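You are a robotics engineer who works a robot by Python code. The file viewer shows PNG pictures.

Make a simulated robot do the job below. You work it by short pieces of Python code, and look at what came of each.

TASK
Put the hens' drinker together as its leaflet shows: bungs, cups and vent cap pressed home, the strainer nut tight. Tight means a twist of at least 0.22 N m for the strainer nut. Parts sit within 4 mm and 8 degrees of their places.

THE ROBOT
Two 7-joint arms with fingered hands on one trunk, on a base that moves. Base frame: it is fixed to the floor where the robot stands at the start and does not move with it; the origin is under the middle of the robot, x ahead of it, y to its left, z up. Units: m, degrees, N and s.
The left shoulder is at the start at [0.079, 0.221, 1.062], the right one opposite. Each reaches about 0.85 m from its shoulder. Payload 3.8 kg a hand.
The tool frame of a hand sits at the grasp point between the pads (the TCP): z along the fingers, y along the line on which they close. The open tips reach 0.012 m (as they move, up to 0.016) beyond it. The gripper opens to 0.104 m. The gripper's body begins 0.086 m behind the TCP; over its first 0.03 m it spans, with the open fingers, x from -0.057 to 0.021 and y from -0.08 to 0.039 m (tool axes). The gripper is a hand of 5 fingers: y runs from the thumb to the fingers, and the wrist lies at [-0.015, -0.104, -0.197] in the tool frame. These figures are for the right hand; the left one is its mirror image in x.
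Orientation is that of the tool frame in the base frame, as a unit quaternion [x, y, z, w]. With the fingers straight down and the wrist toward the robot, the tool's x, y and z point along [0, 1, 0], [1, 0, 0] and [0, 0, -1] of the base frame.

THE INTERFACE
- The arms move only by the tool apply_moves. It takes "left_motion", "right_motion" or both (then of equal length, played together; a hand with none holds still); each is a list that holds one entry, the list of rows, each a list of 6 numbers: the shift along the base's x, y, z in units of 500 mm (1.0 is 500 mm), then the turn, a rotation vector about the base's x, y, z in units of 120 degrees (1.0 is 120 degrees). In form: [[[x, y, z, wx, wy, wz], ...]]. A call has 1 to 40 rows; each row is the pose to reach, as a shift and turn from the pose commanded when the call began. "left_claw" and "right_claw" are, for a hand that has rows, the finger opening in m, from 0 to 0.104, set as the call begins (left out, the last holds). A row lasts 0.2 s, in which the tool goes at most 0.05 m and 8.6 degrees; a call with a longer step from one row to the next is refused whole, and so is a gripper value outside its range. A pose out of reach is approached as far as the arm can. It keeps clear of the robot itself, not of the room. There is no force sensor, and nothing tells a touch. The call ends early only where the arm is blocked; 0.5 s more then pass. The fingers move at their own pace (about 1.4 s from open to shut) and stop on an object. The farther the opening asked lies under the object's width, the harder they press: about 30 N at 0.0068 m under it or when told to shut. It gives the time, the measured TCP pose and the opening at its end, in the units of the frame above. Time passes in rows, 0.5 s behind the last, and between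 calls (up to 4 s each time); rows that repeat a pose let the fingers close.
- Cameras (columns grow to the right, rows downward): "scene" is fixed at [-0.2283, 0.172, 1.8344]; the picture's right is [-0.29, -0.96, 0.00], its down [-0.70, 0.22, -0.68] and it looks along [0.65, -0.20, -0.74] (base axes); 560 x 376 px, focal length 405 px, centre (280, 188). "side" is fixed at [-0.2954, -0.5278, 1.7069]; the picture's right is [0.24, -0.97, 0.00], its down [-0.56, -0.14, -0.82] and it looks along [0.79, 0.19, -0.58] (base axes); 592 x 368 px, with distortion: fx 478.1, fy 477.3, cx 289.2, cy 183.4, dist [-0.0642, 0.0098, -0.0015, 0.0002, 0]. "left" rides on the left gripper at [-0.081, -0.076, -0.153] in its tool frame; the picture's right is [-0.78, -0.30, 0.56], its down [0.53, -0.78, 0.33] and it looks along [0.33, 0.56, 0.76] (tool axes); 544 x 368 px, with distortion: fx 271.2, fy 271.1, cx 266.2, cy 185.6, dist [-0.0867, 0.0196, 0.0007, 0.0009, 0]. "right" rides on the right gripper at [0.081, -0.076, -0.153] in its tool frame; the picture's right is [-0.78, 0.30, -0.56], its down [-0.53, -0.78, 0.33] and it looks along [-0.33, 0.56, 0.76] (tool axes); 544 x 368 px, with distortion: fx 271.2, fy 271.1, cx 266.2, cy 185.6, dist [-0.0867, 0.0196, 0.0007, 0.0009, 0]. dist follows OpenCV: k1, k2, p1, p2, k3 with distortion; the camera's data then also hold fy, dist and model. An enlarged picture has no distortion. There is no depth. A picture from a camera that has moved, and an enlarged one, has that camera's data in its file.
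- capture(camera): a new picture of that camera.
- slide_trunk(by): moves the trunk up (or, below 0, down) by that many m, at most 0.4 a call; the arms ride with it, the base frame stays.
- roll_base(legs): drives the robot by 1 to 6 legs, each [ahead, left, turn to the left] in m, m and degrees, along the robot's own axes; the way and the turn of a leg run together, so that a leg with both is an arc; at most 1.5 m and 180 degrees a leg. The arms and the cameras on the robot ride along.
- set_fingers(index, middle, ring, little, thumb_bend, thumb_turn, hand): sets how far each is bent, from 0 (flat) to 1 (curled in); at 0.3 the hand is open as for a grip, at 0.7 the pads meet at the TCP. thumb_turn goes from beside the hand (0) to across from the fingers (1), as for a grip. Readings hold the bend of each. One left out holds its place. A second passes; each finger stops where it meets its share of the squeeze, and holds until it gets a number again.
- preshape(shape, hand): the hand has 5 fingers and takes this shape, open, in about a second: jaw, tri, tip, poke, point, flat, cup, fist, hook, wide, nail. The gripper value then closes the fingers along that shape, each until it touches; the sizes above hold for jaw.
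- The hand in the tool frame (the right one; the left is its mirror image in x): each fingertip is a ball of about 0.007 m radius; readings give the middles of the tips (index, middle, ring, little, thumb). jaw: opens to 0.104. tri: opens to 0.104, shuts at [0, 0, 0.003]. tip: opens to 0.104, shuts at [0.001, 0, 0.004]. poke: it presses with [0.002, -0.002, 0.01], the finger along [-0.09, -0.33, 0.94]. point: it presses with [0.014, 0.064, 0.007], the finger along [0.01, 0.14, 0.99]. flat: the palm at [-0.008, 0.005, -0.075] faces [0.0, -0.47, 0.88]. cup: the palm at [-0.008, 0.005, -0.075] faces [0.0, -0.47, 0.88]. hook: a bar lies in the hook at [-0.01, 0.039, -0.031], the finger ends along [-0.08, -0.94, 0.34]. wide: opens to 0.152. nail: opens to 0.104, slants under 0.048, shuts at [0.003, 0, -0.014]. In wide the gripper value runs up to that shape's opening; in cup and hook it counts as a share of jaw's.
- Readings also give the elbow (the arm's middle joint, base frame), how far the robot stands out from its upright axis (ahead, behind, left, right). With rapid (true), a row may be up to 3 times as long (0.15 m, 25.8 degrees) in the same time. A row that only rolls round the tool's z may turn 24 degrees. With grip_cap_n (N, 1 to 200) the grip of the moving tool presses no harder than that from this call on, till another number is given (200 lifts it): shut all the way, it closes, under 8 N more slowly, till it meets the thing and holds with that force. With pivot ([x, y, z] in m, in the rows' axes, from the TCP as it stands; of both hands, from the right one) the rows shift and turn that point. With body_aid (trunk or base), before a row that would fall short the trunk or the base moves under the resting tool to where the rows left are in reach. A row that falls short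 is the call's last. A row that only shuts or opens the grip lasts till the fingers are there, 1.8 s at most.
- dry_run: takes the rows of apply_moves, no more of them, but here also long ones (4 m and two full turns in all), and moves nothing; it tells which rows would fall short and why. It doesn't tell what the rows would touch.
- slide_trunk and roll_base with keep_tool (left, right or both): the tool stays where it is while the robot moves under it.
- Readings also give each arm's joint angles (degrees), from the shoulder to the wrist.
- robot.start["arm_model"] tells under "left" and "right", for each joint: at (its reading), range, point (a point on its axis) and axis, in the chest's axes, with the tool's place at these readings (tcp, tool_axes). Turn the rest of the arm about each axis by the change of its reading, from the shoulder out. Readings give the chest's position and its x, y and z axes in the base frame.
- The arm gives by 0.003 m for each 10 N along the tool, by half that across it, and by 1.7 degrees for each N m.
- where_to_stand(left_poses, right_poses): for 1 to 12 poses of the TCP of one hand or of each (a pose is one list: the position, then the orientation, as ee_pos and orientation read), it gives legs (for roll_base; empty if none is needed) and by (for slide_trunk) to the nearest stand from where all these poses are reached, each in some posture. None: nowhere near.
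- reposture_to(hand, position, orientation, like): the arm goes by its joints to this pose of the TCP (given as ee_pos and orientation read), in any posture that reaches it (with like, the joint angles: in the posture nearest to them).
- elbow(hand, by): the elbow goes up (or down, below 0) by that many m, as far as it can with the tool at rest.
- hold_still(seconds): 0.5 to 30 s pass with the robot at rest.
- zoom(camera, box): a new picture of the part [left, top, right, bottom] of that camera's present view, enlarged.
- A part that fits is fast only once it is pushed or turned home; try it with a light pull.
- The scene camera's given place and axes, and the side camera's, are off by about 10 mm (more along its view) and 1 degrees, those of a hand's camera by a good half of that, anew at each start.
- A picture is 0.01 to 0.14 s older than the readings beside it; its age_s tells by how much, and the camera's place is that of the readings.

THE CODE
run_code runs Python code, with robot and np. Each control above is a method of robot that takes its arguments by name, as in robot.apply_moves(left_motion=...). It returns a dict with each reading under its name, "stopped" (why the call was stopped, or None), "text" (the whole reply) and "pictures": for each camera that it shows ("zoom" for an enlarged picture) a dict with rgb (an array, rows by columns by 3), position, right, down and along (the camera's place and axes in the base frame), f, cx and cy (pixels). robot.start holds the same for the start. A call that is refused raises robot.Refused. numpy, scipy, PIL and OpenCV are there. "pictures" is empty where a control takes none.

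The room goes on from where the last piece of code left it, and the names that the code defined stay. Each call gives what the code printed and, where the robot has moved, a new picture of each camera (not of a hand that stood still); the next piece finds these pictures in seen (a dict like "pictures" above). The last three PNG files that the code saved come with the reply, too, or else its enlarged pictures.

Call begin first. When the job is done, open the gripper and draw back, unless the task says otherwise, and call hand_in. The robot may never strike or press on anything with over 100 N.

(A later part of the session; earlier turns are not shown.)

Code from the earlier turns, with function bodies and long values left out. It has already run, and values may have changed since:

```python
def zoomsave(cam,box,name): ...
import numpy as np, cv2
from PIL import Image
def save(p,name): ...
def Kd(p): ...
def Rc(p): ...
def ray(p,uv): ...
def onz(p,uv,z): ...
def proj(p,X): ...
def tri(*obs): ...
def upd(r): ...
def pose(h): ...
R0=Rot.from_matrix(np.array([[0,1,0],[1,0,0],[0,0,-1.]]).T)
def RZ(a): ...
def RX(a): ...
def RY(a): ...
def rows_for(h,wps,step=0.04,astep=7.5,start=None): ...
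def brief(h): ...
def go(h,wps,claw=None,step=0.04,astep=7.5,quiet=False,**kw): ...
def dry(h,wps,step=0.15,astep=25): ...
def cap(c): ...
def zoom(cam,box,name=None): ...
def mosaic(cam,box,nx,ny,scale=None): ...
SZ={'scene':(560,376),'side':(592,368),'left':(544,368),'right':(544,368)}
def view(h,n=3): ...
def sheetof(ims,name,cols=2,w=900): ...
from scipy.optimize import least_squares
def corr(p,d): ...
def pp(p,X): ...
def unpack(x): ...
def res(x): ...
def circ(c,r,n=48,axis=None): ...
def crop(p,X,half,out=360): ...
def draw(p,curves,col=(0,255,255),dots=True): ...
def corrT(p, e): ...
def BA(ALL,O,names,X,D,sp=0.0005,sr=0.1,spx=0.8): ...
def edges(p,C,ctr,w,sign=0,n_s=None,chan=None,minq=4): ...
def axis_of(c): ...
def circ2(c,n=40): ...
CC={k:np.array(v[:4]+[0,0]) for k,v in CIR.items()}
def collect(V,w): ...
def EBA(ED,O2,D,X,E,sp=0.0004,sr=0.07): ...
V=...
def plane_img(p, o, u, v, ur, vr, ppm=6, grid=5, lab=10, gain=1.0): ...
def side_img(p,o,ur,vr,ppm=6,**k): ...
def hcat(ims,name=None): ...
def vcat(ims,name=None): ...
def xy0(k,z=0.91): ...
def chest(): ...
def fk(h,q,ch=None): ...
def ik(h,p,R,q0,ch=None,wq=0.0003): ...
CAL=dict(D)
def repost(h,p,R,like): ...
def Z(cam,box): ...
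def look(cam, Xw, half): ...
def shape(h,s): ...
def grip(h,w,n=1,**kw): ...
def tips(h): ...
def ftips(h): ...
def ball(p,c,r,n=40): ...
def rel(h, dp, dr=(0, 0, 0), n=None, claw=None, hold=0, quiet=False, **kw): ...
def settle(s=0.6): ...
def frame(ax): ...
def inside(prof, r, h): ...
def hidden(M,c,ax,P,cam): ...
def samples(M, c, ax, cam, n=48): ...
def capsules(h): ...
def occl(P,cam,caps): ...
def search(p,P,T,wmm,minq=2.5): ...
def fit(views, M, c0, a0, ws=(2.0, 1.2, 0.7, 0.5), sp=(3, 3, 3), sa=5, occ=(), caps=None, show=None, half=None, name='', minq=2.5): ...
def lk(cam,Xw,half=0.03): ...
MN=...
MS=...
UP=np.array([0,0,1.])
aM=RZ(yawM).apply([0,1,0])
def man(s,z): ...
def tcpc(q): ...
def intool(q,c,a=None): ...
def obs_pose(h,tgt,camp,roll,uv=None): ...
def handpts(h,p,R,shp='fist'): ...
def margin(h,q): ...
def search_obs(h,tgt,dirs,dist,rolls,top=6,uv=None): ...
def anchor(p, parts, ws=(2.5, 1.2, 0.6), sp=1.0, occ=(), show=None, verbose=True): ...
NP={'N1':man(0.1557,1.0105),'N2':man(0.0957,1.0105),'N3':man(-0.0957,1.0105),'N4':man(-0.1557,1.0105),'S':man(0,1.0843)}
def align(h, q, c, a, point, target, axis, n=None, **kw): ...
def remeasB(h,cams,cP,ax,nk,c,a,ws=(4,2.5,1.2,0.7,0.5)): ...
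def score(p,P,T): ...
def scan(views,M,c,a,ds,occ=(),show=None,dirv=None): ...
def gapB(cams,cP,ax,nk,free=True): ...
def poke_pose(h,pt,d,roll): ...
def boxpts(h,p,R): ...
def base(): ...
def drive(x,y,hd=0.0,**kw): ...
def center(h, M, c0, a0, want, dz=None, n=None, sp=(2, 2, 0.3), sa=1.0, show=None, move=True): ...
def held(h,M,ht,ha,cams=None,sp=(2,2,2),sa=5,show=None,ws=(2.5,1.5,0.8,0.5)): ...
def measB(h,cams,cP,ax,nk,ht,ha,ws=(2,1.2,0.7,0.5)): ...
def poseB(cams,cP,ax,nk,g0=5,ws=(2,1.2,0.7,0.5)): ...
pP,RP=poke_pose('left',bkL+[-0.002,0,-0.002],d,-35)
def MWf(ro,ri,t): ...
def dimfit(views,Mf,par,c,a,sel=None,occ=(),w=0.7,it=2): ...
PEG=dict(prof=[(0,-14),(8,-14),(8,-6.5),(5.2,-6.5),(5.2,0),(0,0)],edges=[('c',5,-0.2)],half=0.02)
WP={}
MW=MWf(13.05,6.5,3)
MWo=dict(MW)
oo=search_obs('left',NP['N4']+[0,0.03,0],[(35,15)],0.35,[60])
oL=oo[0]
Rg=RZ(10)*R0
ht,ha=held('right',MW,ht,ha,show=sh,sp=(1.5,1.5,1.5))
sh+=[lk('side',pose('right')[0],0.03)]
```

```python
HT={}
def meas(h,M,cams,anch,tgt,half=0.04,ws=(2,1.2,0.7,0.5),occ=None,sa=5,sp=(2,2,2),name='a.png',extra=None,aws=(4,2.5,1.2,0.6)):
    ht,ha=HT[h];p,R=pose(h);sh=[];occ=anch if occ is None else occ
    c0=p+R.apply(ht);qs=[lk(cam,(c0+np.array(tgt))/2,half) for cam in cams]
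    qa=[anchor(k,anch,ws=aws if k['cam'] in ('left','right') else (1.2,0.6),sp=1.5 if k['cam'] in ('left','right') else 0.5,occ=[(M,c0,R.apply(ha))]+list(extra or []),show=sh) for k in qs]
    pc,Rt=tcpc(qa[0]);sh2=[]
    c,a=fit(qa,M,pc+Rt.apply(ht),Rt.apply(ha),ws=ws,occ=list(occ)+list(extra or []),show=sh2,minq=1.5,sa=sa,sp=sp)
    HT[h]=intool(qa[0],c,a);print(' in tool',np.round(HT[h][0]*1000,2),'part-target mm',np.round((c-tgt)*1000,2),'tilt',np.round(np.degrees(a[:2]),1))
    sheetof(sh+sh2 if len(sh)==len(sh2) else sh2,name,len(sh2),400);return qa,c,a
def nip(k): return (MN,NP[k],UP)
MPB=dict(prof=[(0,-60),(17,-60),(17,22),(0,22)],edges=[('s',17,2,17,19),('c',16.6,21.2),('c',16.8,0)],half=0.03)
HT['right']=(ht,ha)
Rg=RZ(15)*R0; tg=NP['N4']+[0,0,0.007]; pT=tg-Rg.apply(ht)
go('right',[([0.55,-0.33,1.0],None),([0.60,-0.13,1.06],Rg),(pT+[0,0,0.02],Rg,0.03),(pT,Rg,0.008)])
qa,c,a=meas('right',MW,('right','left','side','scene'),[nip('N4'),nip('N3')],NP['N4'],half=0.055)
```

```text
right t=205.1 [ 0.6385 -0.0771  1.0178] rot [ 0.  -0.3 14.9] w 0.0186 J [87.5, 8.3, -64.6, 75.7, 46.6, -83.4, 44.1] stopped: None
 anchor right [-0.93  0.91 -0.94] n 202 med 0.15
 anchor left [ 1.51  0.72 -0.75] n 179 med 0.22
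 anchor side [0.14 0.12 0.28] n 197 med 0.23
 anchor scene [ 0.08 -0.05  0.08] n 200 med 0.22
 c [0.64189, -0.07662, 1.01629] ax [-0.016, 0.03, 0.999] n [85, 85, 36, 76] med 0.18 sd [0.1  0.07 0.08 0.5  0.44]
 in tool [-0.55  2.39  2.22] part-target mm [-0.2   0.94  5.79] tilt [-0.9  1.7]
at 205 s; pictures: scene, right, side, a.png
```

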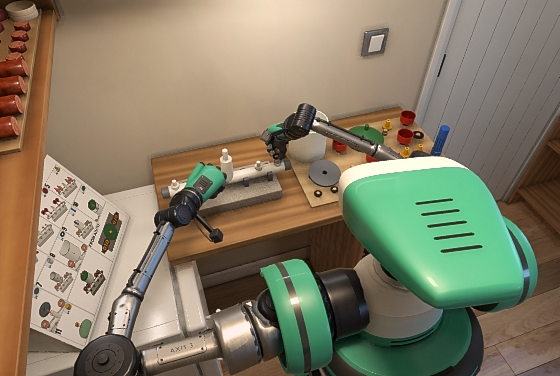

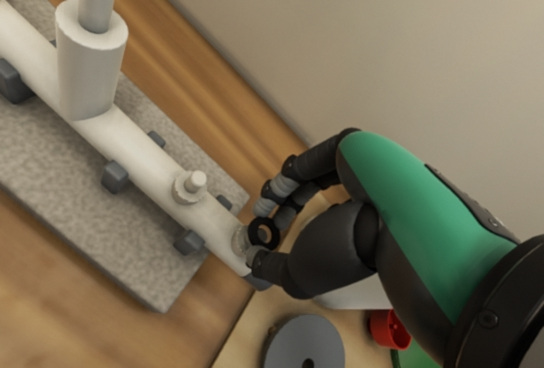

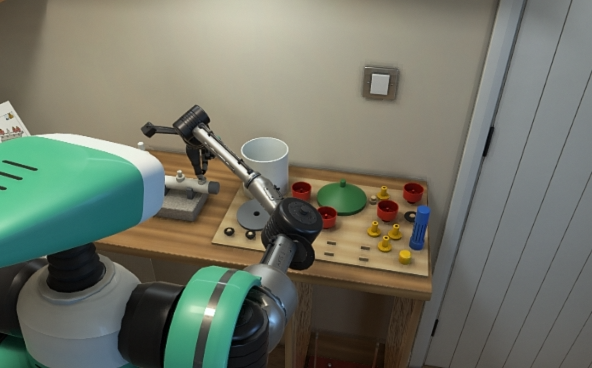

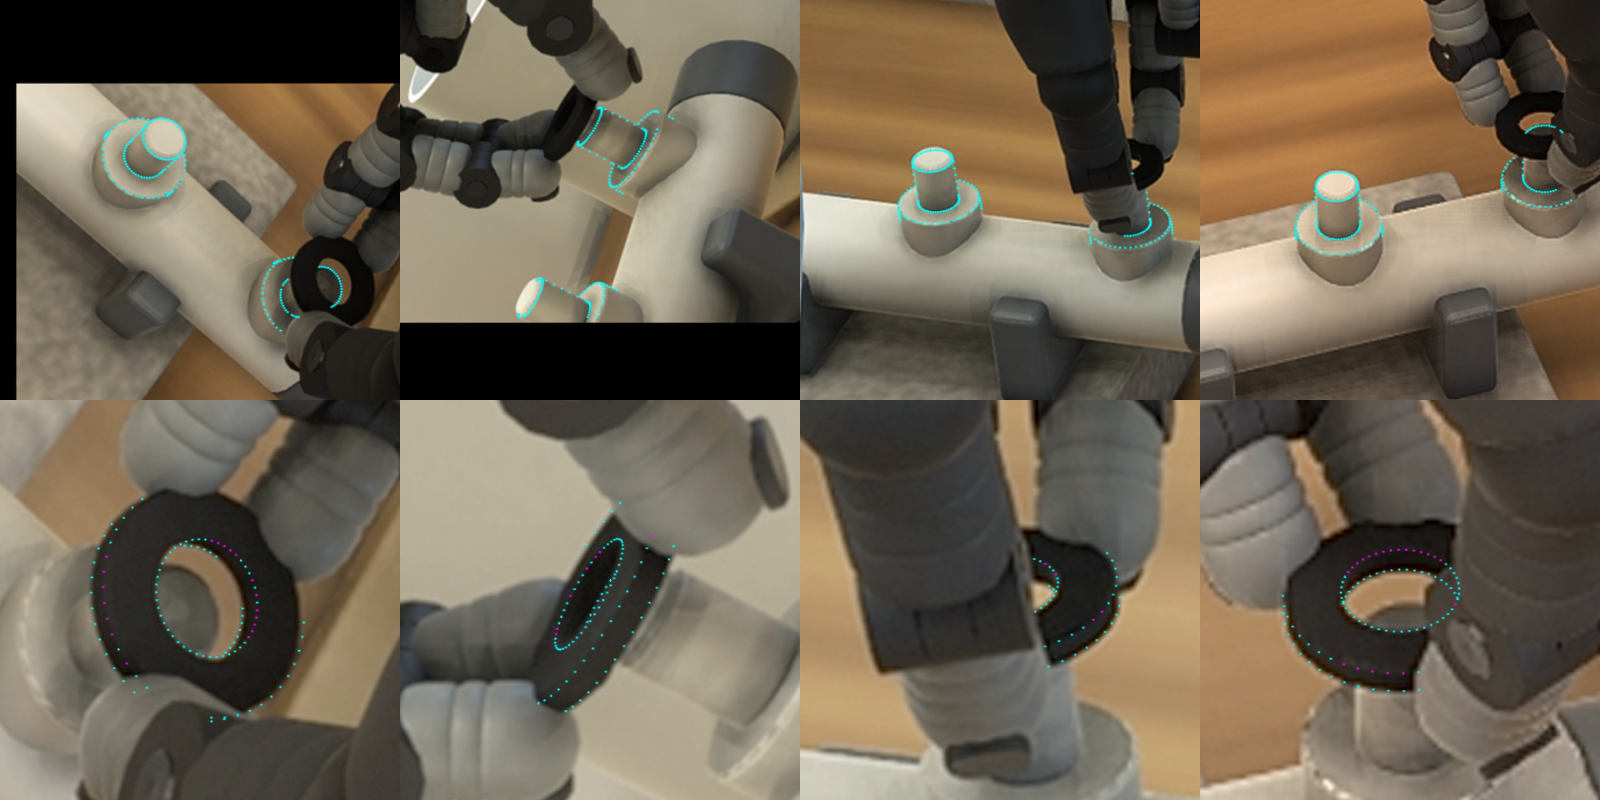

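```python
def servo(h,M,cams,anch,tgt,height,ref=0.0,tol=0.35,maxit=4,c=None,a=None,**kw):
    # bring the part's point (ref mm along its axis) to 'height' mm over tgt
    for it in range(maxit+1):
        if c is not None:
            e=(c+a*ref/1000-tgt)*1000-[0,0,height]
            if it>0 and np.linalg.norm(e[:2])<tol and abs(e[2])<1.2: break
            if it==maxit: break
            rel(h,-e/1000,n=max(1,int(np.linalg.norm(e)/3)),quiet=True)
        qa,c,a=meas(h,M,cams,anch,tgt,**kw)
    print('  servo error',np.round(e,2)); return qa,c,a,e
cams=('right','left','scene'); anc=[nip('N4'),nip('N3')]
qa,c,a,e=servo('right',MW,cams,anc,NP['N4'],3.0,c=c,a=a,half=0.055)
if np.linalg.norm(e[:2])<0.5:
    rel('right',[-e[0]/1000,-e[1]/1000,-0.008],n=5)
    qa,c,a=meas('right',MW,cams,anc,NP['N4'],half=0.055,name='b.png')
```

```text
anchor right [1.64 0.35 0.03] n 208 med 0.15
 anchor left [ 1.1   0.97 -0.45] n 178 med 0.20
 anchor scene [0.09 0.02 0.07] n 202 med 0.20
 c [0.64153, -0.07777, 1.01414] ax [-0.016, 0.035, 0.999] n [93, 88, 76] med 0.17 sd [0.1  0.08 0.1  0.53 0.57]
 in tool [-0.35  2.13  1.74] part-target mm [-0.56 -0.21  3.64] tilt [-0.9  2. ]
 anchor right [ 0.92 -0.68 -0.04] n 201 med 0.15
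 anchor left [ 1.09  1.01 -0.46] n 156 med 0.19
 anchor scene [-0.01  0.01  0.02] n 199 med 0.22
 c [0.64217, -0.07745, 1.01324] ax [-0.012, 0.036, 0.999] n [91, 85, 74] med 0.18 sd [0.11 0.1  0.11 0.61 0.6 ]
 in tool [-0.08  1.81  1.16] part-target mm [0.09 0.1  2.74] tilt [-0.7  2.1]
  servo error [ 0.09  0.1  -0.26]
right t=207.7 [ 0.6402 -0.0785  1.0074] rot [ 0.  -0.3 14.9] w 0.018 J [86.4, 8.7, -65.0, 75.9, 46.0, -82.5, 44.2] stopped: None
 anchor right [ 1.62 -0.78 -0.52] n 210 med 0.17
 anchor left [ 1.09  1.04 -0.48] n 185 med 0.17
 anchor scene [-0.01 -0.01  0.  ] n 217 med 0.26
 c [0.64252, -0.07763, 1.00577] ax [-0.041, 0.014, 0.999] n [69, 66, 60] med 0.21 sd [0.12 0.1  0.11 0.74 0.53]
 in tool [-0.09  1.53  1.38] part-target mm [ 0.44 -0.07 -4.73] tilt [-2.3  0.8]
at 208 s; pictures: scene, right, side, a.png, b.png
```

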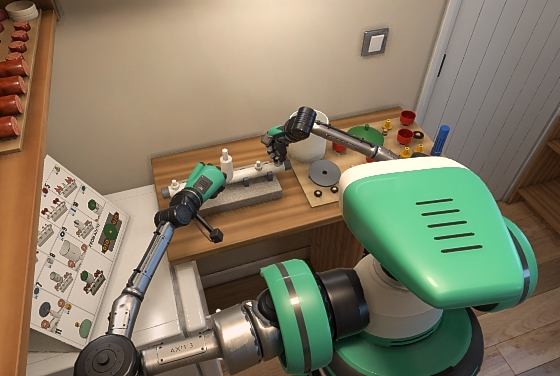

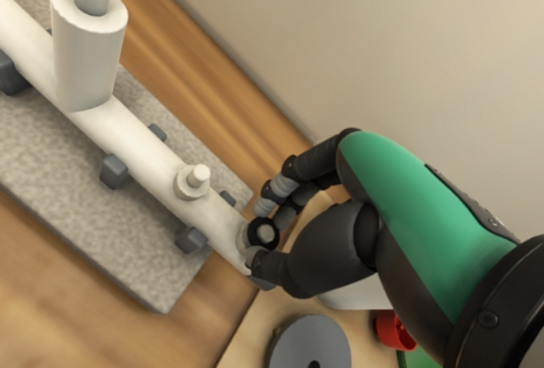

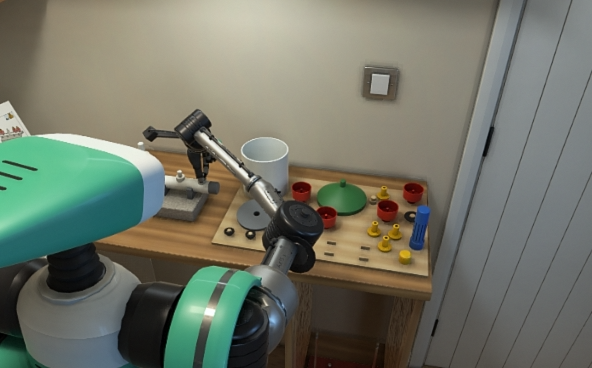

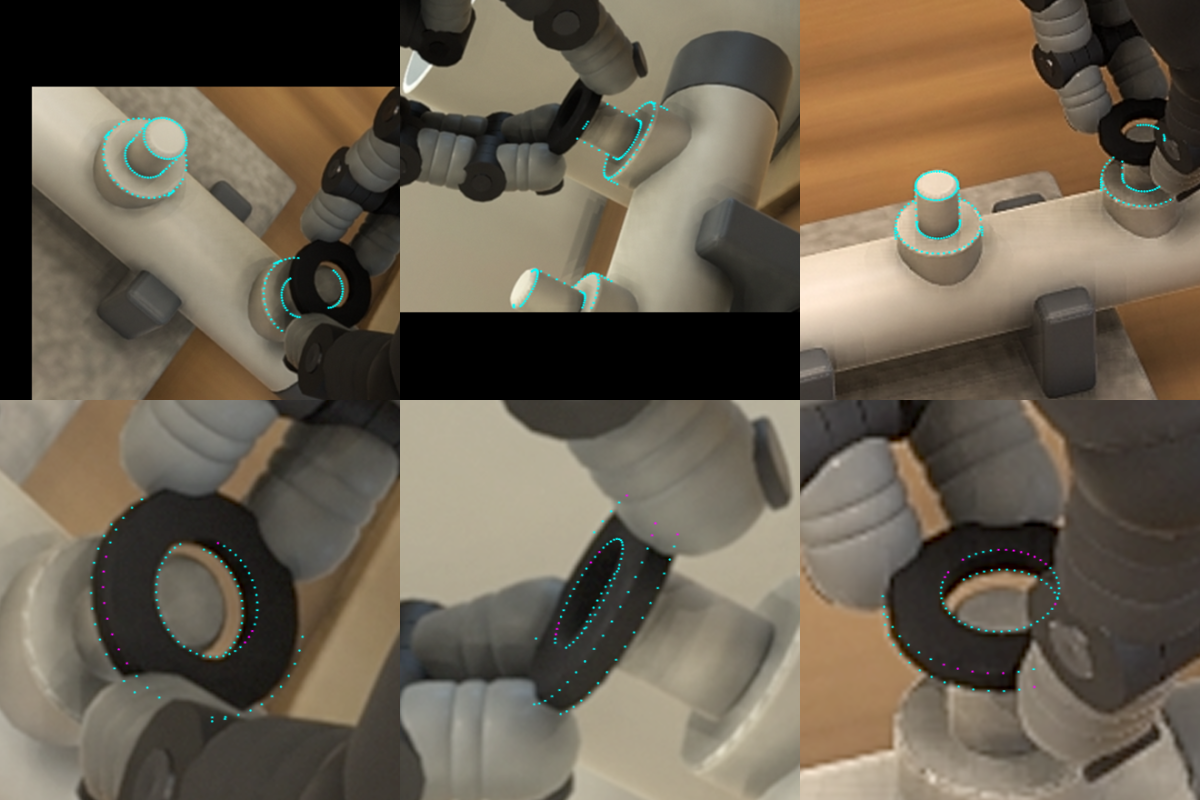

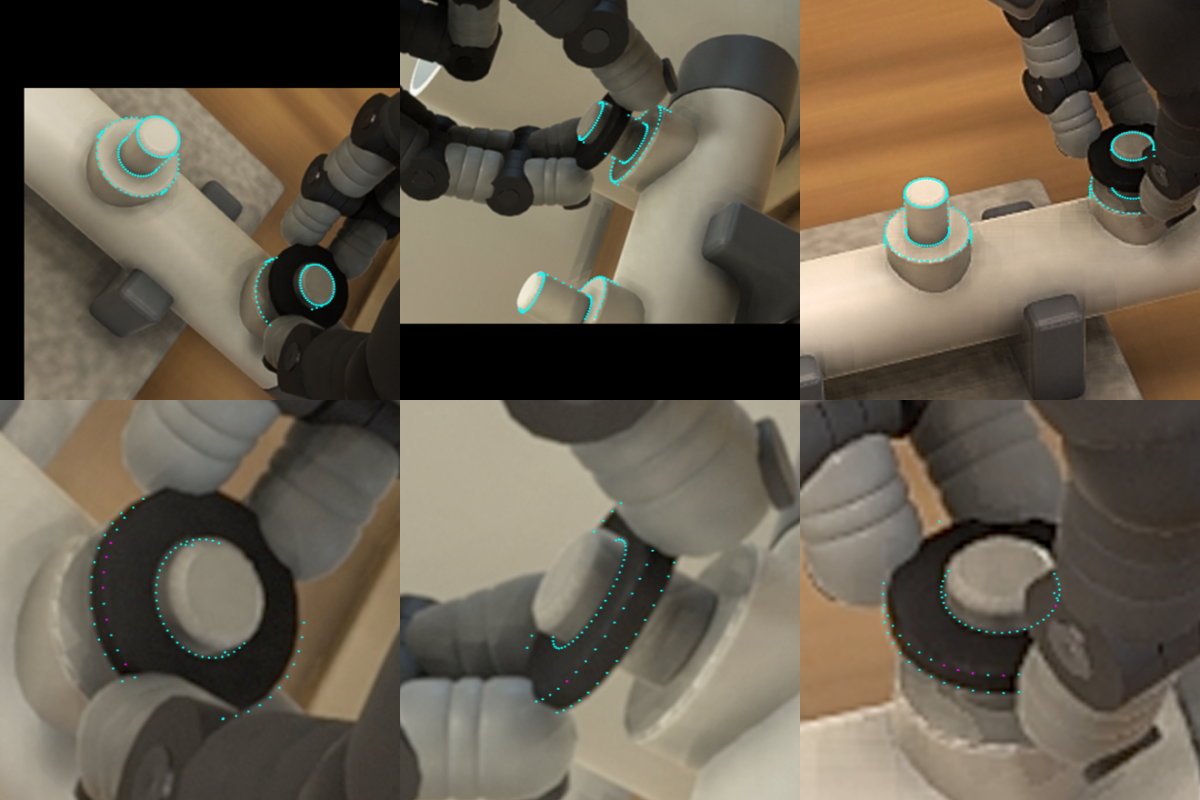

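```python
def washer_finish(h,k,cz,cams):
    rel(h,[0,0,(NP[k][2]-0.0128)-cz],n=3)
    grip(h,0.036); rel(h,[0,0,0.04],n=4)
    sh=[];qs=[anchor(lk(cam,NP[k],0.03),[nip(k)],occ=[(MW,NP[k]-[0,0,0.0135],UP)],verbose=False) for cam in cams]
    c,a=fit(qs,MWo,NP[k]-[0,0,0.0135],UP,occ=[nip(k)],show=sh,name='seated');print('  seat error mm',np.round((c-NP[k])*1000+[0,0,13.5],2)); sheetof(sh,'b.png',len(sh),360)
def washer_pick(h,wk,Rg,via=()):
    go(h,list(via)+[(WP[wk]+[0,0,0.09],Rg),(WP[wk]+[0,0,0.03],Rg,0.02)],claw=0.038)
    sh=[];want=[0,0.001,0.0025]
    center(h,MWo,WP[wk],UP,want,dz=-0.015); center(h,MWo,WP[wk],UP,want)
    d=center(h,MWo,WP[wk],UP,want,show=sh,move=False)
    if np.abs(d).max()>0.0007: rel(h,d*0.8,n=1)
    grip(h,0.0,grip_cap_n=5); rel(h,[0,0,0.016],n=4); tips(h)
    HT[h]=held(h,MW,[0,0.0018,0.002],[0,0,-1],show=sh,sp=(1.5,1.5,1.5)); sheetof(sh,'c.png',2,400)
washer_finish('right','N4',c[2],('right','left'))
washer_pick('right','W3',RZ(15)*R0,via=[([0.58,-0.15,1.07],None)])
```

```text
right t=208.6 [ 0.6408 -0.0773  0.9996] rot [ 0.  -0.3 14.9] w 0.018 J [85.6, 8.8, -65.4, 76.0, 45.4, -81.9, 44.4] stopped: None
right t=211.6 [ 0.6391 -0.0774  1.0399] rot [ 0.  -0.3 14.9] w 0.0359 J [89.7, 7.9, -64.0, 74.6, 48.2, -84.6, 43.4] stopped: None
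seated c [0.64219, -0.07719, 0.99773] ax [-0.001, -0.003, 1.0] n [65, 59] med 0.11 sd [0.11 0.1  0.14 0.56 0.61]
  seat error mm [0.11 0.37 0.73]
right t=213.9 [ 0.5472 -0.2903  0.9494] rot [ 0.2  0.2 14.9] w 0.0374 J [66.3, 53.0, -55.4, 117.6, 52.9, -77.9, 41.7] stopped: None
 c [0.54671, -0.29072, 0.91939] ax [-0.004, 0.005, 1.0] n [62] med 0.04 sd [0.16 0.11 0.29 0.61 0.71]
  in tool [ 0.0131 -0.5329 30.7476] need [ -1.6248  -0.3407 -28.2405]
right t=214.7 [ 0.5455 -0.2906  0.934 ] rot [ 0.2  0.2 14.9] w 0.0374 J [64.4, 53.5, -56.1, 117.9, 51.1, -76.1, 42.2] stopped: None
 c [0.54606, -0.29065, 0.9193] ax [0.001, -0.0, 1.0] n [69] med 0.04 sd [0.17 0.11 0.28 0.57 0.66]
  in tool [-0.1088  0.7367 14.3738] need [ -0.2827  -0.1407 -11.873 ]
right t=215.5 [ 0.5456 -0.2922  0.9232] rot [ 0.2  0.2 14.9] w 0.0374 J [63.1, 53.8, -56.6, 117.9, 49.9, -74.8, 42.4] stopped: None
 c [0.54608, -0.29092, 0.91938] ax [-0.004, 0.003, 1.0] n [70] med 0.03 sd [0.18 0.12 0.28 0.56 0.64]
  in tool [0.4463 2.0779 3.6625] need [ 0.9237  0.7091 -1.1647]
right t=216.0 [ 0.5453 -0.2918  0.9214] rot [ 0.2  0.2 14.9] w 0.0374 J [63.0, 53.6, -56.7, 117.8, 49.7, -74.7, 42.5] stopped: None
right t=218.8 [ 0.5466 -0.2903  0.9369] rot [ 0.2  0.2 14.9] w 0.0182 J [64.5, 53.3, -55.6, 117.9, 51.3, -76.6, 42.1] stopped: None
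tri 0.0182 [0.63, 0.63, 1.0, 1.0, 0.63, 1.0] [[0.0089, 0.0158, 0.0039], [-0.0081, 0.0166, 0.004], [-0.0253, -0.0069, -0.062], [-0.0372, -0.0073, -0.0687], [-0.0003, -0.0187, 0.0031]]
 c [0.54804, -0.28906, 0.93529] ax [0.001, 0.046, 0.999] n [110] med 0.06 sd [0.54 0.31 0.87 0.84 1.03]
  in tool mm [0.28 2.51 1.44] [ 0.0474  0.0099 -0.9988]
at 219 s; pictures: scene, right, side, b.png, c.png
```

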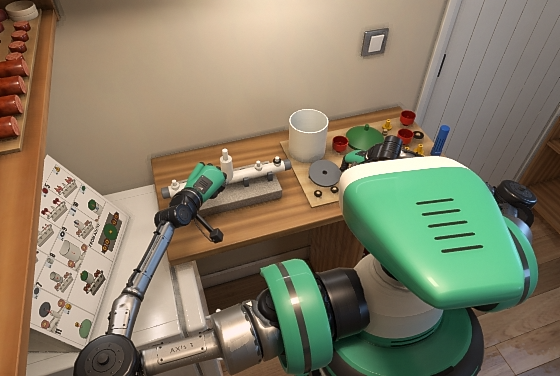

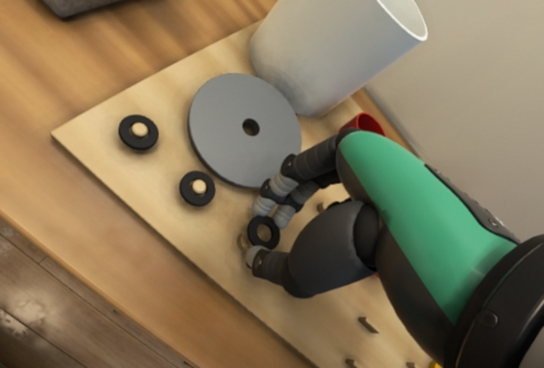

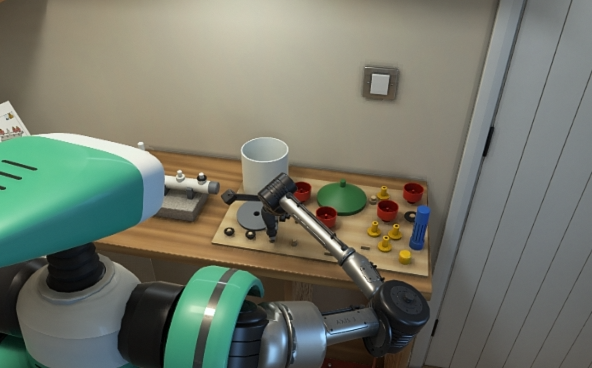

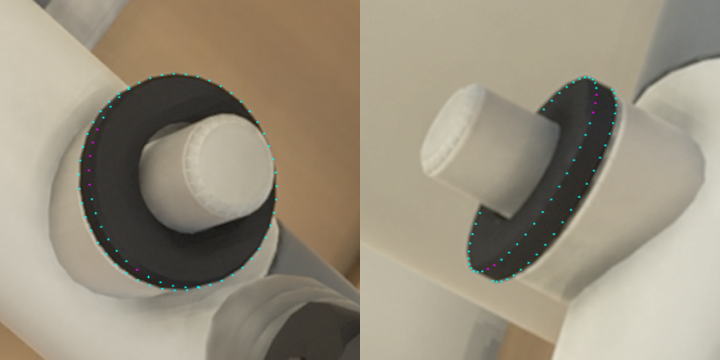

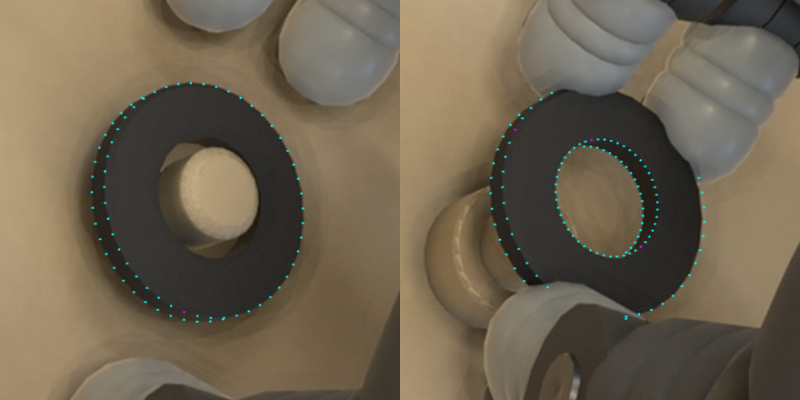

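```python
def seatedW(k): return (MWo,NP[k]-[0,0,0.0128],UP)
def washer_place(h,k,Rg,via,cams,anc,extra=None,half=0.055):
    pT=NP[k]+[0,0,0.007]-Rg.apply(HT[h][0])
    go(h,list(via)+[(pT+[0,0,0.025],Rg,0.03),(pT,Rg,0.008)])
    qa,c,a=meas(h,MW,cams,anc,NP[k],half=half,extra=extra)
    qa,c,a,e=servo(h,MW,cams,anc,NP[k],3.0,c=c,a=a,half=half,extra=extra)
    if np.linalg.norm(e[:2])<0.5:
        rel(h,[-e[0]/1000,-e[1]/1000,-0.008],n=5)
        qa,c,a=meas(h,MW,cams,anc,NP[k],half=half,extra=extra)
        if c[2]-NP[k][2]<-0.003 and np.linalg.norm(c[:2]-NP[k][:2])<0.001: washer_finish(h,k,c[2],cams[:2]); return True
    return False
rel('left',[-0.01,0.045,0],n=3)
ok=washer_place('right','N3',RZ(20)*R0,[([0.55,-0.28,1.0],None),([0.60,-0.08,1.06],RZ(20)*R0)],('right','left','scene'),[nip('N3')],half=0.035); print(ok)
```

```text
left t=219.8 [0.5258 0.1663 1.0626] rot [  9.9 -45.3 -49. ] w 0.0959 J [92.3, 103.4, -85.3, 123.2, 142.9, -20.2, -80.9] stopped: None
right t=223.2 [ 0.6375 -0.0187  1.0184] rot [ 0.   0.3 20. ] w 0.0164 J [92.4, -0.4, -69.3, 64.6, 51.6, -78.2, 41.0] stopped: None
 anchor right [ 1.11 -0.34  0.17] n 71 med 0.14
 anchor left [0.68 0.82 0.09] n 116 med 0.21
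 anchor scene [ 0.19 -0.06  0.2 ] n 71 med 0.27
 c [0.64067, -0.01808, 1.01695] ax [0.018, 0.035, 0.999] n [107, 69, 68] med 0.13 sd [0.11 0.07 0.1  0.47 0.69]
 in tool [0.1  2.57 1.48] part-target mm [ 0.65 -0.48  6.45] tilt [1. 2.]
 anchor right [-0.75  1.49 -1.53] n 57 med 0.18
 anchor left [0.66 0.88 0.55] n 83 med 0.17
 anchor scene [-0.29 -0.03 -0.29] n 66 med 0.73
 c [0.63951, -0.01682, 1.01142] ax [0.016, 0.015, 1.0] n [104, 53, 83] med 0.25 sd [0.11 0.09 0.12 0.51 0.82]
 in tool [0.25 2.46 1.38] part-target mm [-0.51  0.78  0.92] tilt [0.9 0.9]
 anchor right [-1.41  1.97 -1.5 ] n 51 med 0.15
 anchor left [0.71 0.77 0.11] n 116 med 0.22
 anchor scene [ 0.1  -0.1   0.13] n 72 med 0.34
 c [0.63695, -0.01636, 1.01464] ax [0.032, -0.033, 0.999] n [112, 61, 76] med 0.24 sd [0.11 0.09 0.1  0.59 0.6 ]
 in tool [0.42 2.23 1.26] part-target mm [-3.07  1.24  4.14] tilt [ 1.8 -1.9]
 anchor right [ 0.16  0.57 -0.49] n 71 med 0.10
 anchor left [ 0.9   0.72 -0.01] n 115 med 0.18
 anchor scene [ 0.24 -0.02  0.25] n 73 med 0.25
 c [0.64372, -0.02051, 1.01431] ax [0.005, 0.039, 0.999] n [103, 77, 69] med 0.16 sd [0.1  0.07 0.09 0.41 0.6 ]
 in tool [-0.11  2.79  1.88] part-target mm [ 3.7  -2.92  3.81] tilt [0.3 2.2]
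 anchor right [-1.43  0.95 -0.48] n 56 med 0.19
 anchor left [0.84 0.77 0.42] n 113 med 0.24
 anchor scene [0.05 0.13 0.02] n 69 med 0.35
 c [0.63901, -0.01651, 1.01237] ax [0.018, -0.056, 0.998] n [94, 59, 78] med 0.24 sd [0.13 0.1  0.12 0.54 0.66]
 in tool [-0.8   2.83  2.39] part-target mm [-1.01  1.09  1.87] tilt [ 1.1 -3.2]
  servo error [-1.01  1.09 -1.13]
False
at 225 s; pictures: scene, right, left, side, a.png
```

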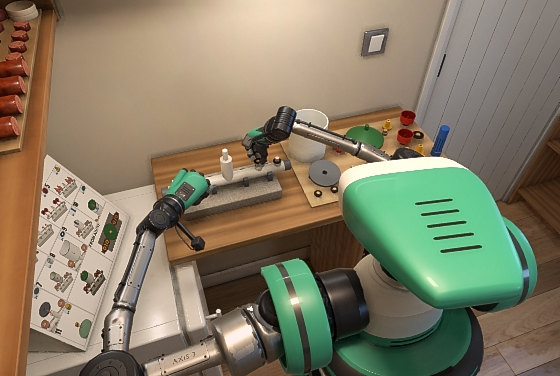

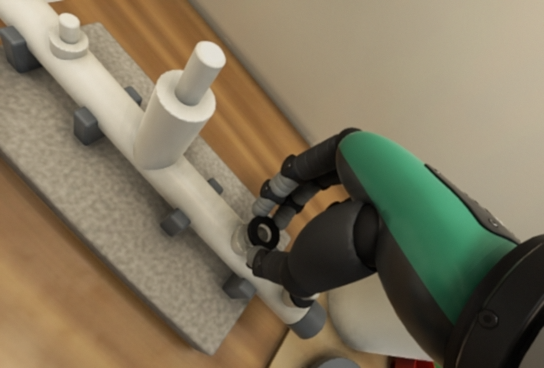

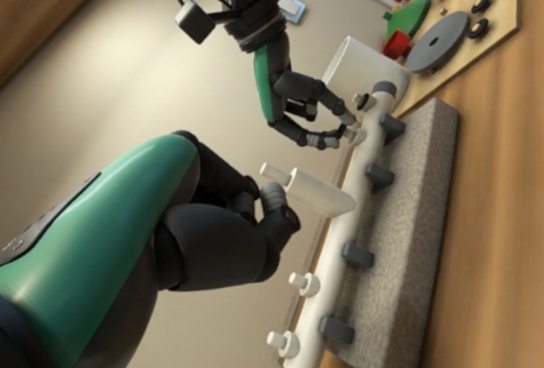

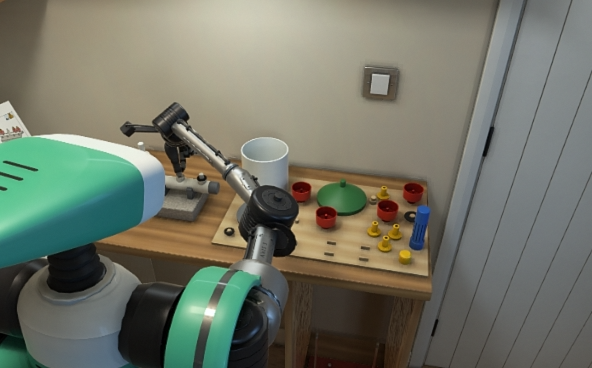

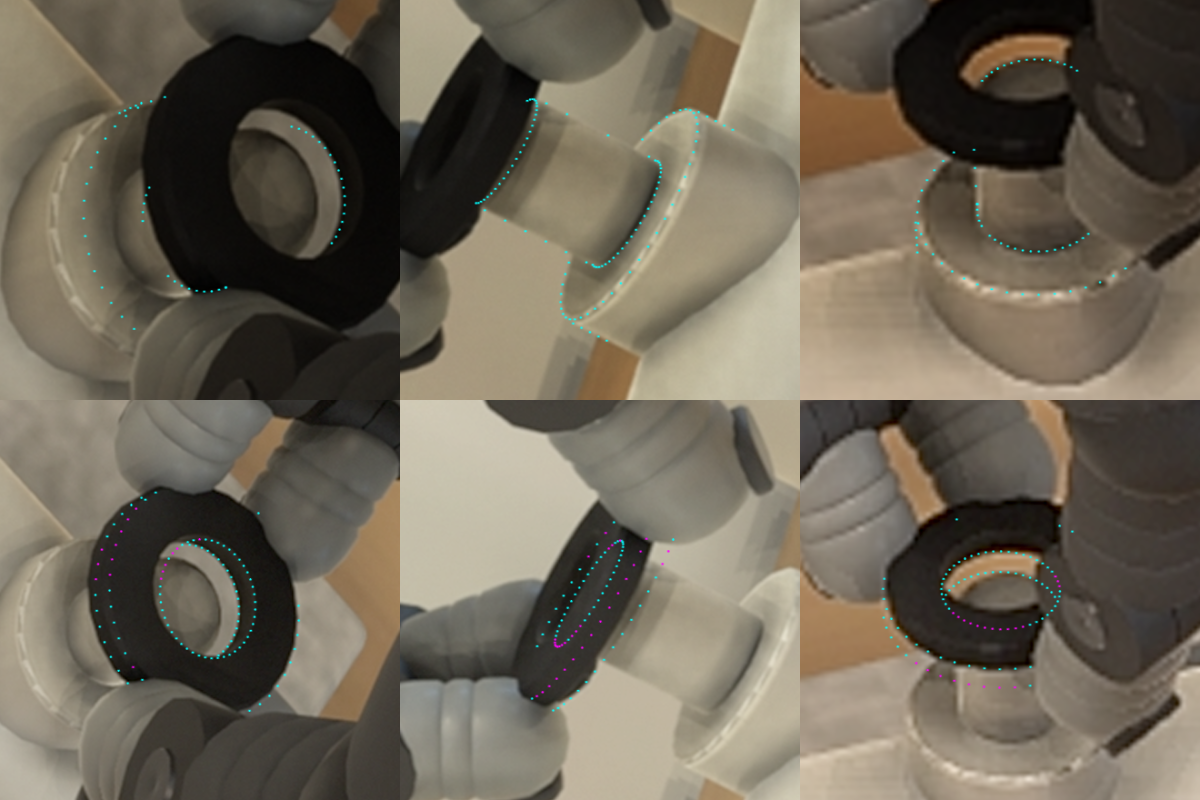

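```python
lib6=r'''
def inflate(M,m):
    P=np.array(M['prof'],float);r=P[:,0].max()+m;return dict(prof=[(0,P[:,1].min()-m),(r,P[:,1].min()-m),(r,P[:,1].max()+m),(0,P[:,1].max()+m)])
def lkm(cam,Xw,half,b,caps):
    bc=corr(b,CAL[cam]);uv=proj(bc,Xw);d=(np.array(Xw)-bc['position'])@bc['along'];W,H=SZ[cam]
    if d<0.03 or not(5<uv[0]<W-5 and 5<uv[1]<H-5): return None
    hh=min(max(half*b['f']/d,H/12),H/2);hw=hh*W/H;cx=np.clip(uv[0],hw,W-hw);cy=np.clip(uv[1],hh,H-hh)
    q=Z(cam,[cx-hw,cy-hh,cx+hw,cy+hh]);q['caps']=caps;return q
def handmask(cam):
    # rough body of a hand as seen from its own camera
    p,R=pose(cam);sx=1 if cam=='right' else -1
    return [(p+R.apply([sx*x,0.02,-0.09]),p+R.apply([sx*x,-0.07,-0.14]),0.024) for x in (0.003,-0.02,-0.04)]
def camshift(cam,marks,occ=(),show=None,rng=4.0):
    own=cam in('left','right');b=cap(cam) if own else robot.start['pictures'][cam]
    caps=capsules('left')+capsules('right')+handmask('left')+handmask('right');caps=[(a,b_,r+0.002) for a,b_,r in caps];items=[]
    bc=corr(b,CAL[cam])
    for M,c,a in marks:
        c=np.array(c,float);a=np.array(a,float);P,T,I=samples(M,c,a,bc['position']);vis=~occl(P,bc['position'],caps)
        for m_,c_,a_ in list(marks)+list(occ): vis&=~hidden(m_,np.array(c_),np.array(a_),P,bc['position'])
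        if vis.sum()<15: continue
        q=lkm(cam,P[vis].mean(0),M['half']*1.2,b,caps)
        if q is None: continue
        uv=pp(q,P);vis&=(uv[:,0]>8)&(uv[:,1]>8)&(uv[:,0]<q['rgb'].shape[1]-8)&(uv[:,1]<q['rgb'].shape[0]-8)
        if vis.sum()>=15: items.append((q,P[vis],T[vis]))
    x=np.zeros(3)
    if not items: print(' no marks for',cam);return x,b
    if own:
        u,v,_=frame(np.mean([P.mean(0) for q,P,T in items],0)-bc['position']);best=-9
        for i in np.arange(-rng,rng+.1,0.4):
            for j in np.arange(-rng,rng+.1,0.4):
                d=i*u+j*v;s=np.concatenate([score(q,P-d/1000,T) for q,P,T in items]).mean()-0.004*(i*i+j*j)
                if s>best: best,x=s,d
    for w in (1.2,0.7,0.5):
        dat=[]
        for q,P,T in items:
            ok,Q,N,ppm=search(q,P-x/1000,T,w);dat.append((q,P[ok],Q[ok],N[ok],ppm))
        nn=sum(len(d[1]) for d in dat)
        def res(x): return np.concatenate([((pp(q,P-x/1000)-Q)*N).sum(1)/ppm/max(0.15,w*0.25) for q,P,Q,N,ppm in dat]+[x/(1.2 if own else 0.4)*3])
        def loss(z):
            rho=np.array([np.log1p(z),1/(1+z),-1/(1+z)**2]);rho[0,nn:]=z[nn:];rho[1,nn:]=1;rho[2,nn:]=0;return rho
        x=least_squares(res,x,loss=loss,max_nfev=25).x
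    med=np.median(abs(res(x)[:nn]))*0.15
    if VERB or med>0.25: print(' shift',cam,np.round(x,2),'n',[len(d[1]) for d in dat],'med %.2f'%med)
    if show is not None:
        for q,P,T in items: show.append(draw(crop(q,P.mean(0),np.ptp(P,axis=0).max()*0.6+0.004,300),[P-x/1000]))
    return x,b
VERB=True
def views_at(cams,marks,Xw,half,occ=(),show=None):
    out=[];caps=capsules('left')+capsules('right')+handmask('left')+handmask('right')
    for cam in cams:
        x,b=camshift(cam,marks,occ,show);q=lkm(cam,Xw,half,b,caps)
        if q is None: continue
        q['position']=q['position']+x/1000;out.append(q)
    return out
def coarse(qs,M,c,a,occ=(),rng=3.0,st=0.75):
    it=[]
    for p in qs:
        P,T,I=samples(M,c,a,p['position']);vis=~hidden(M,c,a,P,p['position'])&~occl(P,p['position'],p['caps'])
        for m_,c_,a_ in occ: vis&=~hidden(m_,np.array(c_),np.array(a_),P,p['position'])
        if vis.any(): it.append((p,P[vis],T[vis]))
    g=np.arange(-rng,rng+.01,st);best=-9
    for d in np.array(np.meshgrid(g,g,g)).reshape(3,-1).T:
        s=np.concatenate([score(p,P+d/1000,T) for p,P,T in it]).mean()-0.003*d@d
        if s>best: best,x=s,d
    return c+x/1000
def meas(h,M,cams,marks,tgt,half=None,ws=(1.2,0.7,0.5),occ=(),sa=4,sp=(2,2,2),name='a.png',rng=2.25,showmarks=False):
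    ht,ha=HT[h];p,R=pose(h);sh=[];sh2=[];c0=p+R.apply(ht)
    qa=views_at(cams,marks,c0+R.apply(ha)*M.get('mid',0)/1000,half or M['half']*1.3,occ=[(inflate(M,2.5),c0,R.apply(ha))]+list(occ),show=sh)
    pc,Rt=tcpc(qa[0]) if qa[0]['cam']==h else (p,R);oc=list(marks)+list(occ)
    c=coarse(qa,M,pc+Rt.apply(ht),Rt.apply(ha),oc,rng) if rng else pc+Rt.apply(ht)
    c,a=fit(qa,M,c,Rt.apply(ha),ws=ws,occ=oc,show=sh2,minq=1.5,sa=sa,sp=sp)
    HT[h]=(Rt.inv().apply(c-pc),Rt.inv().apply(a));print(' in tool',np.round(HT[h][0]*1000,2),'part-target mm',np.round((c-tgt)*1000,2),'tilt',np.round(np.degrees(a[:2]),1))
    ims=[hcat([s['rgb'] for s in sh2])]
    if showmarks and sh: ims.append(hcat([s['rgb'] for s in sh]))
    vcat(ims,name);return qa,c,a
'''
open('lib6.py','w').write(lib6); exec(lib6)
STUD=(MS,NP['S'],UP)
MNt=dict(MN); MNt['edges']=[('s',6,-10,6,-2),('c',5.8,-0.7)]
def nipW(k): return [(MNt,NP[k],UP),seatedW(k)]
HT['right']=(np.array([0.0001,0.0026,0.0015]),np.array([0.04,0.01,-1]))
marks=[nip('N3'),STUD]+nipW('N4')
qa,c,a=meas('right',MW,('right','left','scene'),marks,NP['N3'],showmarks=True)
```

```text
shift right [ 1.03 -0.53  0.25] n [33, 172] med 0.11
 shift left [ 1.37 -0.16  0.25] n [82, 109, 39, 65] med 0.22
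 shift scene [ 0.18 -0.15  0.14] n [43, 176, 58, 63] med 0.21
 c [0.64062, -0.01729, 1.01425] ax [0.014, 0.032, 0.999] n [107, 80, 79] med 0.15 sd [0.1  0.08 0.1  0.44 0.56]
 in tool [0.15 2.26 1.25] part-target mm [0.6  0.3  3.75] tilt [0.8 1.8]
at 225 s; pictures: none, as the robot has not moved
```

```python
_save=save
def save(p,name):
    a=np.asarray(p['rgb'] if isinstance(p,dict) else p).astype(np.uint8)
    if max(a.shape[:2])>1900:
        s=1900/max(a.shape[:2]); a=cv2.resize(a,None,fx=s,fy=s,interpolation=cv2.INTER_AREA)
    Image.fromarray(a).save(name)
def washer_insert(h,k,cams,marks,c=None,a=None):
    if c is None: qa,c,a=meas(h,MW,cams,marks,NP[k])
    qa,c,a,e=servo(h,MW,cams,marks,NP[k],3.2,c=c,a=a,maxit=3)
    if np.linalg.norm(e[:2])<0.55:
        rel(h,[-e[0]/1000,-e[1]/1000,-0.0085],n=5)
        qa,c,a=meas(h,MW,cams,marks,NP[k])
        if c[2]-NP[k][2]<-0.003 and np.linalg.norm(c[:2]-NP[k][:2])<0.001: washer_finish(h,k,c[2],cams[:2]); return True
    return False
print(washer_insert('right','N3',('right','left','scene'),marks,c,a))
```

```text
shift right [ 1.89 -0.02 -0.64] n [20, 171] med 0.13
 shift left [ 1.39 -0.25  0.28] n [79, 109, 29, 57] med 0.21
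 shift scene [ 0.16 -0.14  0.13] n [37, 176, 58, 58] med 0.21
 c [0.64002, -0.01686, 1.01369] ax [0.008, 0.031, 0.999] n [96, 72, 81] med 0.15 sd [0.1  0.08 0.1  0.46 0.56]
 in tool [0.07 2.51 1.62] part-target mm [0.   0.74 3.19] tilt [0.5 1.8]
 shift right [ 1.5   0.44 -0.08] n [16, 172] med 0.13
 shift left [ 1.51 -0.16  0.21] n [81, 107, 41, 65] med 0.22
 shift scene [ 0.16 -0.15  0.13] n [36, 176, 58, 62] med 0.20
 c [0.63975, -0.01773, 1.01417] ax [0.007, 0.024, 1.0] n [107, 73, 80] med 0.15 sd [0.1  0.07 0.1  0.45 0.66]
 in tool [0.2  2.31 1.29] part-target mm [-0.27 -0.14  3.67] tilt [0.4 1.4]
  servo error [-0.27 -0.14  0.47]
right t=227.6 [ 0.6358 -0.0187  1.0071] rot [ 0.   0.3 20. ] w 0.0164 J [91.0, 0.0, -69.7, 65.5, 50.6, -77.6, 41.6] stopped: None
 shift right [ 1.08 -1.04 -0.69] n [43, 172] med 0.12
 shift left [ 0.95 -0.15  0.33] n [79, 107, 16, 43] med 0.20
 shift scene [ 0.07 -0.14  0.1 ] n [56, 176, 58, 49] med 0.20
 c [0.63967, -0.01809, 1.00534] ax [0.0, 0.017, 1.0] n [71, 65, 57] med 0.16 sd [0.15 0.1  0.16 1.2  0.76]
 in tool [0.21 2.51 1.61] part-target mm [-0.35 -0.5  -5.16] tilt [0. 1.]
right t=228.6 [ 0.6366 -0.0205  0.9995] rot [ 0.   0.3 20. ] w 0.0165 J [90.3, 0.2, -70.0, 65.7, 50.1, -77.0, 41.8] stopped: None
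right t=231.5 [ 0.636  -0.0186  1.0395] rot [ 0.   0.3 20. ] w 0.033 J [93.8, -1.1, -67.3, 63.9, 51.9, -80.2, 40.0] stopped: None
seated c [0.63945, -0.01805, 0.99782] ax [-0.005, 0.003, 1.0] n [65, 63] med 0.13 sd [0.11 0.1  0.12 0.52 0.57]
  seat error mm [-0.57 -0.46  0.82]
True
at 231 s; pictures: scene, right, side, a.png, b.png
```

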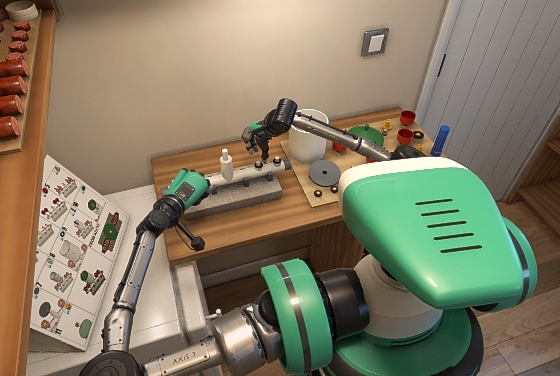

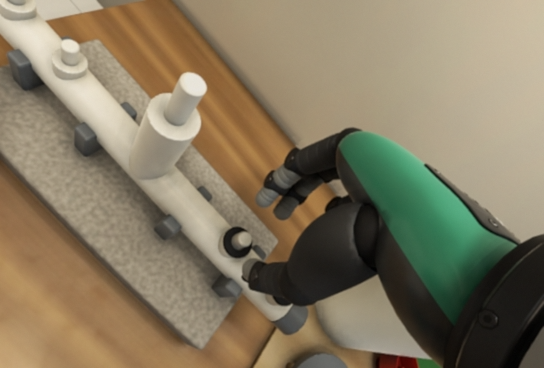

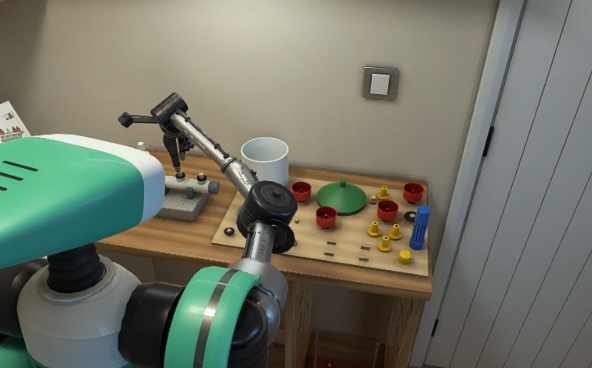

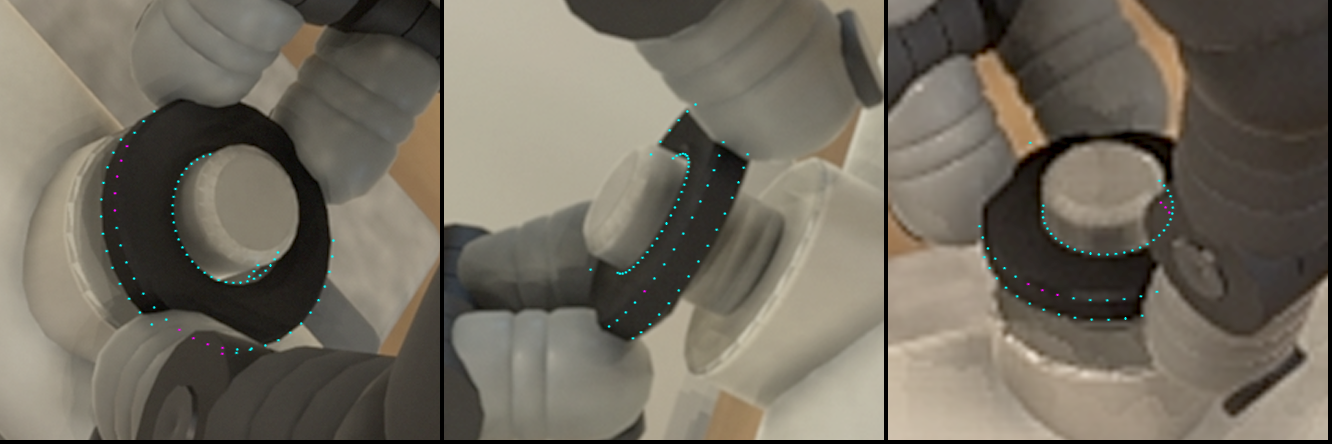

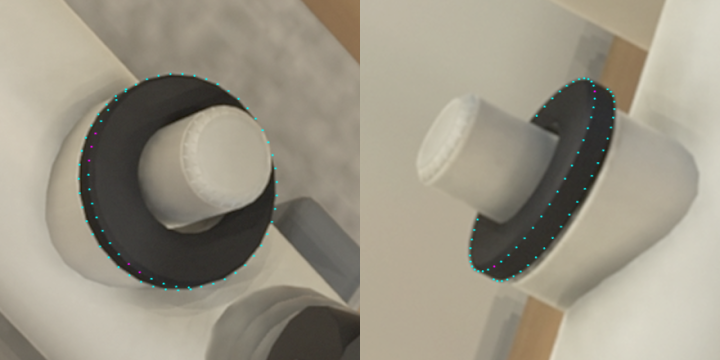

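```python
go('right',[([0.60,-0.06,1.10],None),([0.45,-0.48,1.12],RZ(20)*R0)])
shape('right','fist')
go('left',[([0.50,0.12,1.14],RZ(-40)*RY(-15)*R0),([0.51,-0.05,1.10],RZ(-50)*R0)])
shape('left','tri')
Rg=RZ(-65)*R0
print(robot.dry_run(left_motion=[rows_for('left',[(WP['W1']+[0,0,0.09],Rg),(WP['W1'],Rg)])])['text'])
washer_pick('left','W1',Rg)
```

```text
right t=235.0 [ 0.4509 -0.4804  1.1219] rot [-0.1 -0.4 20.4] w 0.033 J [68.9, 93.8, -31.0, 119.7, 101.0, -77.9, 9.9] stopped: None
left t=239.2 [ 0.5105 -0.0484  1.0974] rot [ -0.2   0.3 -49.9] w 0.0959 J [96.6, 50.7, -63.4, 110.1, 91.9, -78.0, 10.3] stopped: None
every row is in reach
left fingertips at the last pose, as now bent (base frame): [[0.561, -0.237, 0.918], [0.576, -0.229, 0.917], [0.564, -0.164, 0.976], [0.573, -0.159, 0.983], [0.519, -0.13, 0.918]]
left t=242.7 [ 0.545  -0.182   0.9503] rot [ -0.1  -0.3 -64.7] w 0.0368 J [84.4, 29.4, -74.5, 95.3, 80.1, -62.4, -1.7] stopped: None
 c [0.54545, -0.18289, 0.91924] ax [-0.001, 0.001, 1.0] n [67] med 0.04 sd [0.16 0.08 0.28 0.61 0.77]
  in tool [-0.2358 -0.8172 30.8204] need [ -0.9395   1.351  -28.3318]
left t=243.5 [ 0.5444 -0.1808  0.9342] rot [ -0.1  -0.3 -64.7] w 0.0368 J [82.8, 29.9, -75.2, 95.6, 78.9, -61.0, -2.0] stopped: None
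 c [0.54644, -0.18119, 0.91928] ax [-0.0, 0.002, 1.0] n [68] med 0.04 sd [0.17 0.08 0.28 0.57 0.73]
  in tool [ 0.1303  1.4769 15.1989] need [  0.3407  -0.4344 -12.6965]
left t=244.4 [ 0.544  -0.1812  0.9216] rot [ -0.1  -0.3 -64.7] w 0.0368 J [81.6, 29.8, -75.7, 95.3, 77.9, -59.9, -2.4] stopped: None
 c [0.54495, -0.18222, 0.91923] ax [-0.0, 0.001, 1.0] n [68] med 0.04 sd [0.18 0.08 0.28 0.54 0.7 ]
  in tool [-0.2082  0.8223  2.3005] need [-0.265   0.073   0.1979]
left t=247.0 [ 0.5438 -0.1817  0.9383] rot [ -0.1  -0.3 -64.7] w 0.0165 J [82.9, 29.7, -74.7, 95.6, 78.9, -61.6, -1.8] stopped: None
tri 0.0165 [0.61, 0.67, 1.0, 1.0, 0.64, 1.0] [[-0.0093, 0.0173, 0.0035], [0.0091, 0.0116, 0.0032], [0.0249, -0.0063, -0.0621], [0.0373, -0.0076, -0.0684], [-0.0005, -0.0162, 0.0032]]
 c [0.54427, -0.18489, 0.93737] ax [-0.09, -0.032, 0.995] n [89] med 0.07 sd [0.53 0.23 0.88 1.44 1.38]
  in tool mm [-1.68  4.04  1.35] [-0.0943 -0.0036 -0.9955]
at 247 s; pictures: scene, right, left, side, c.png
```

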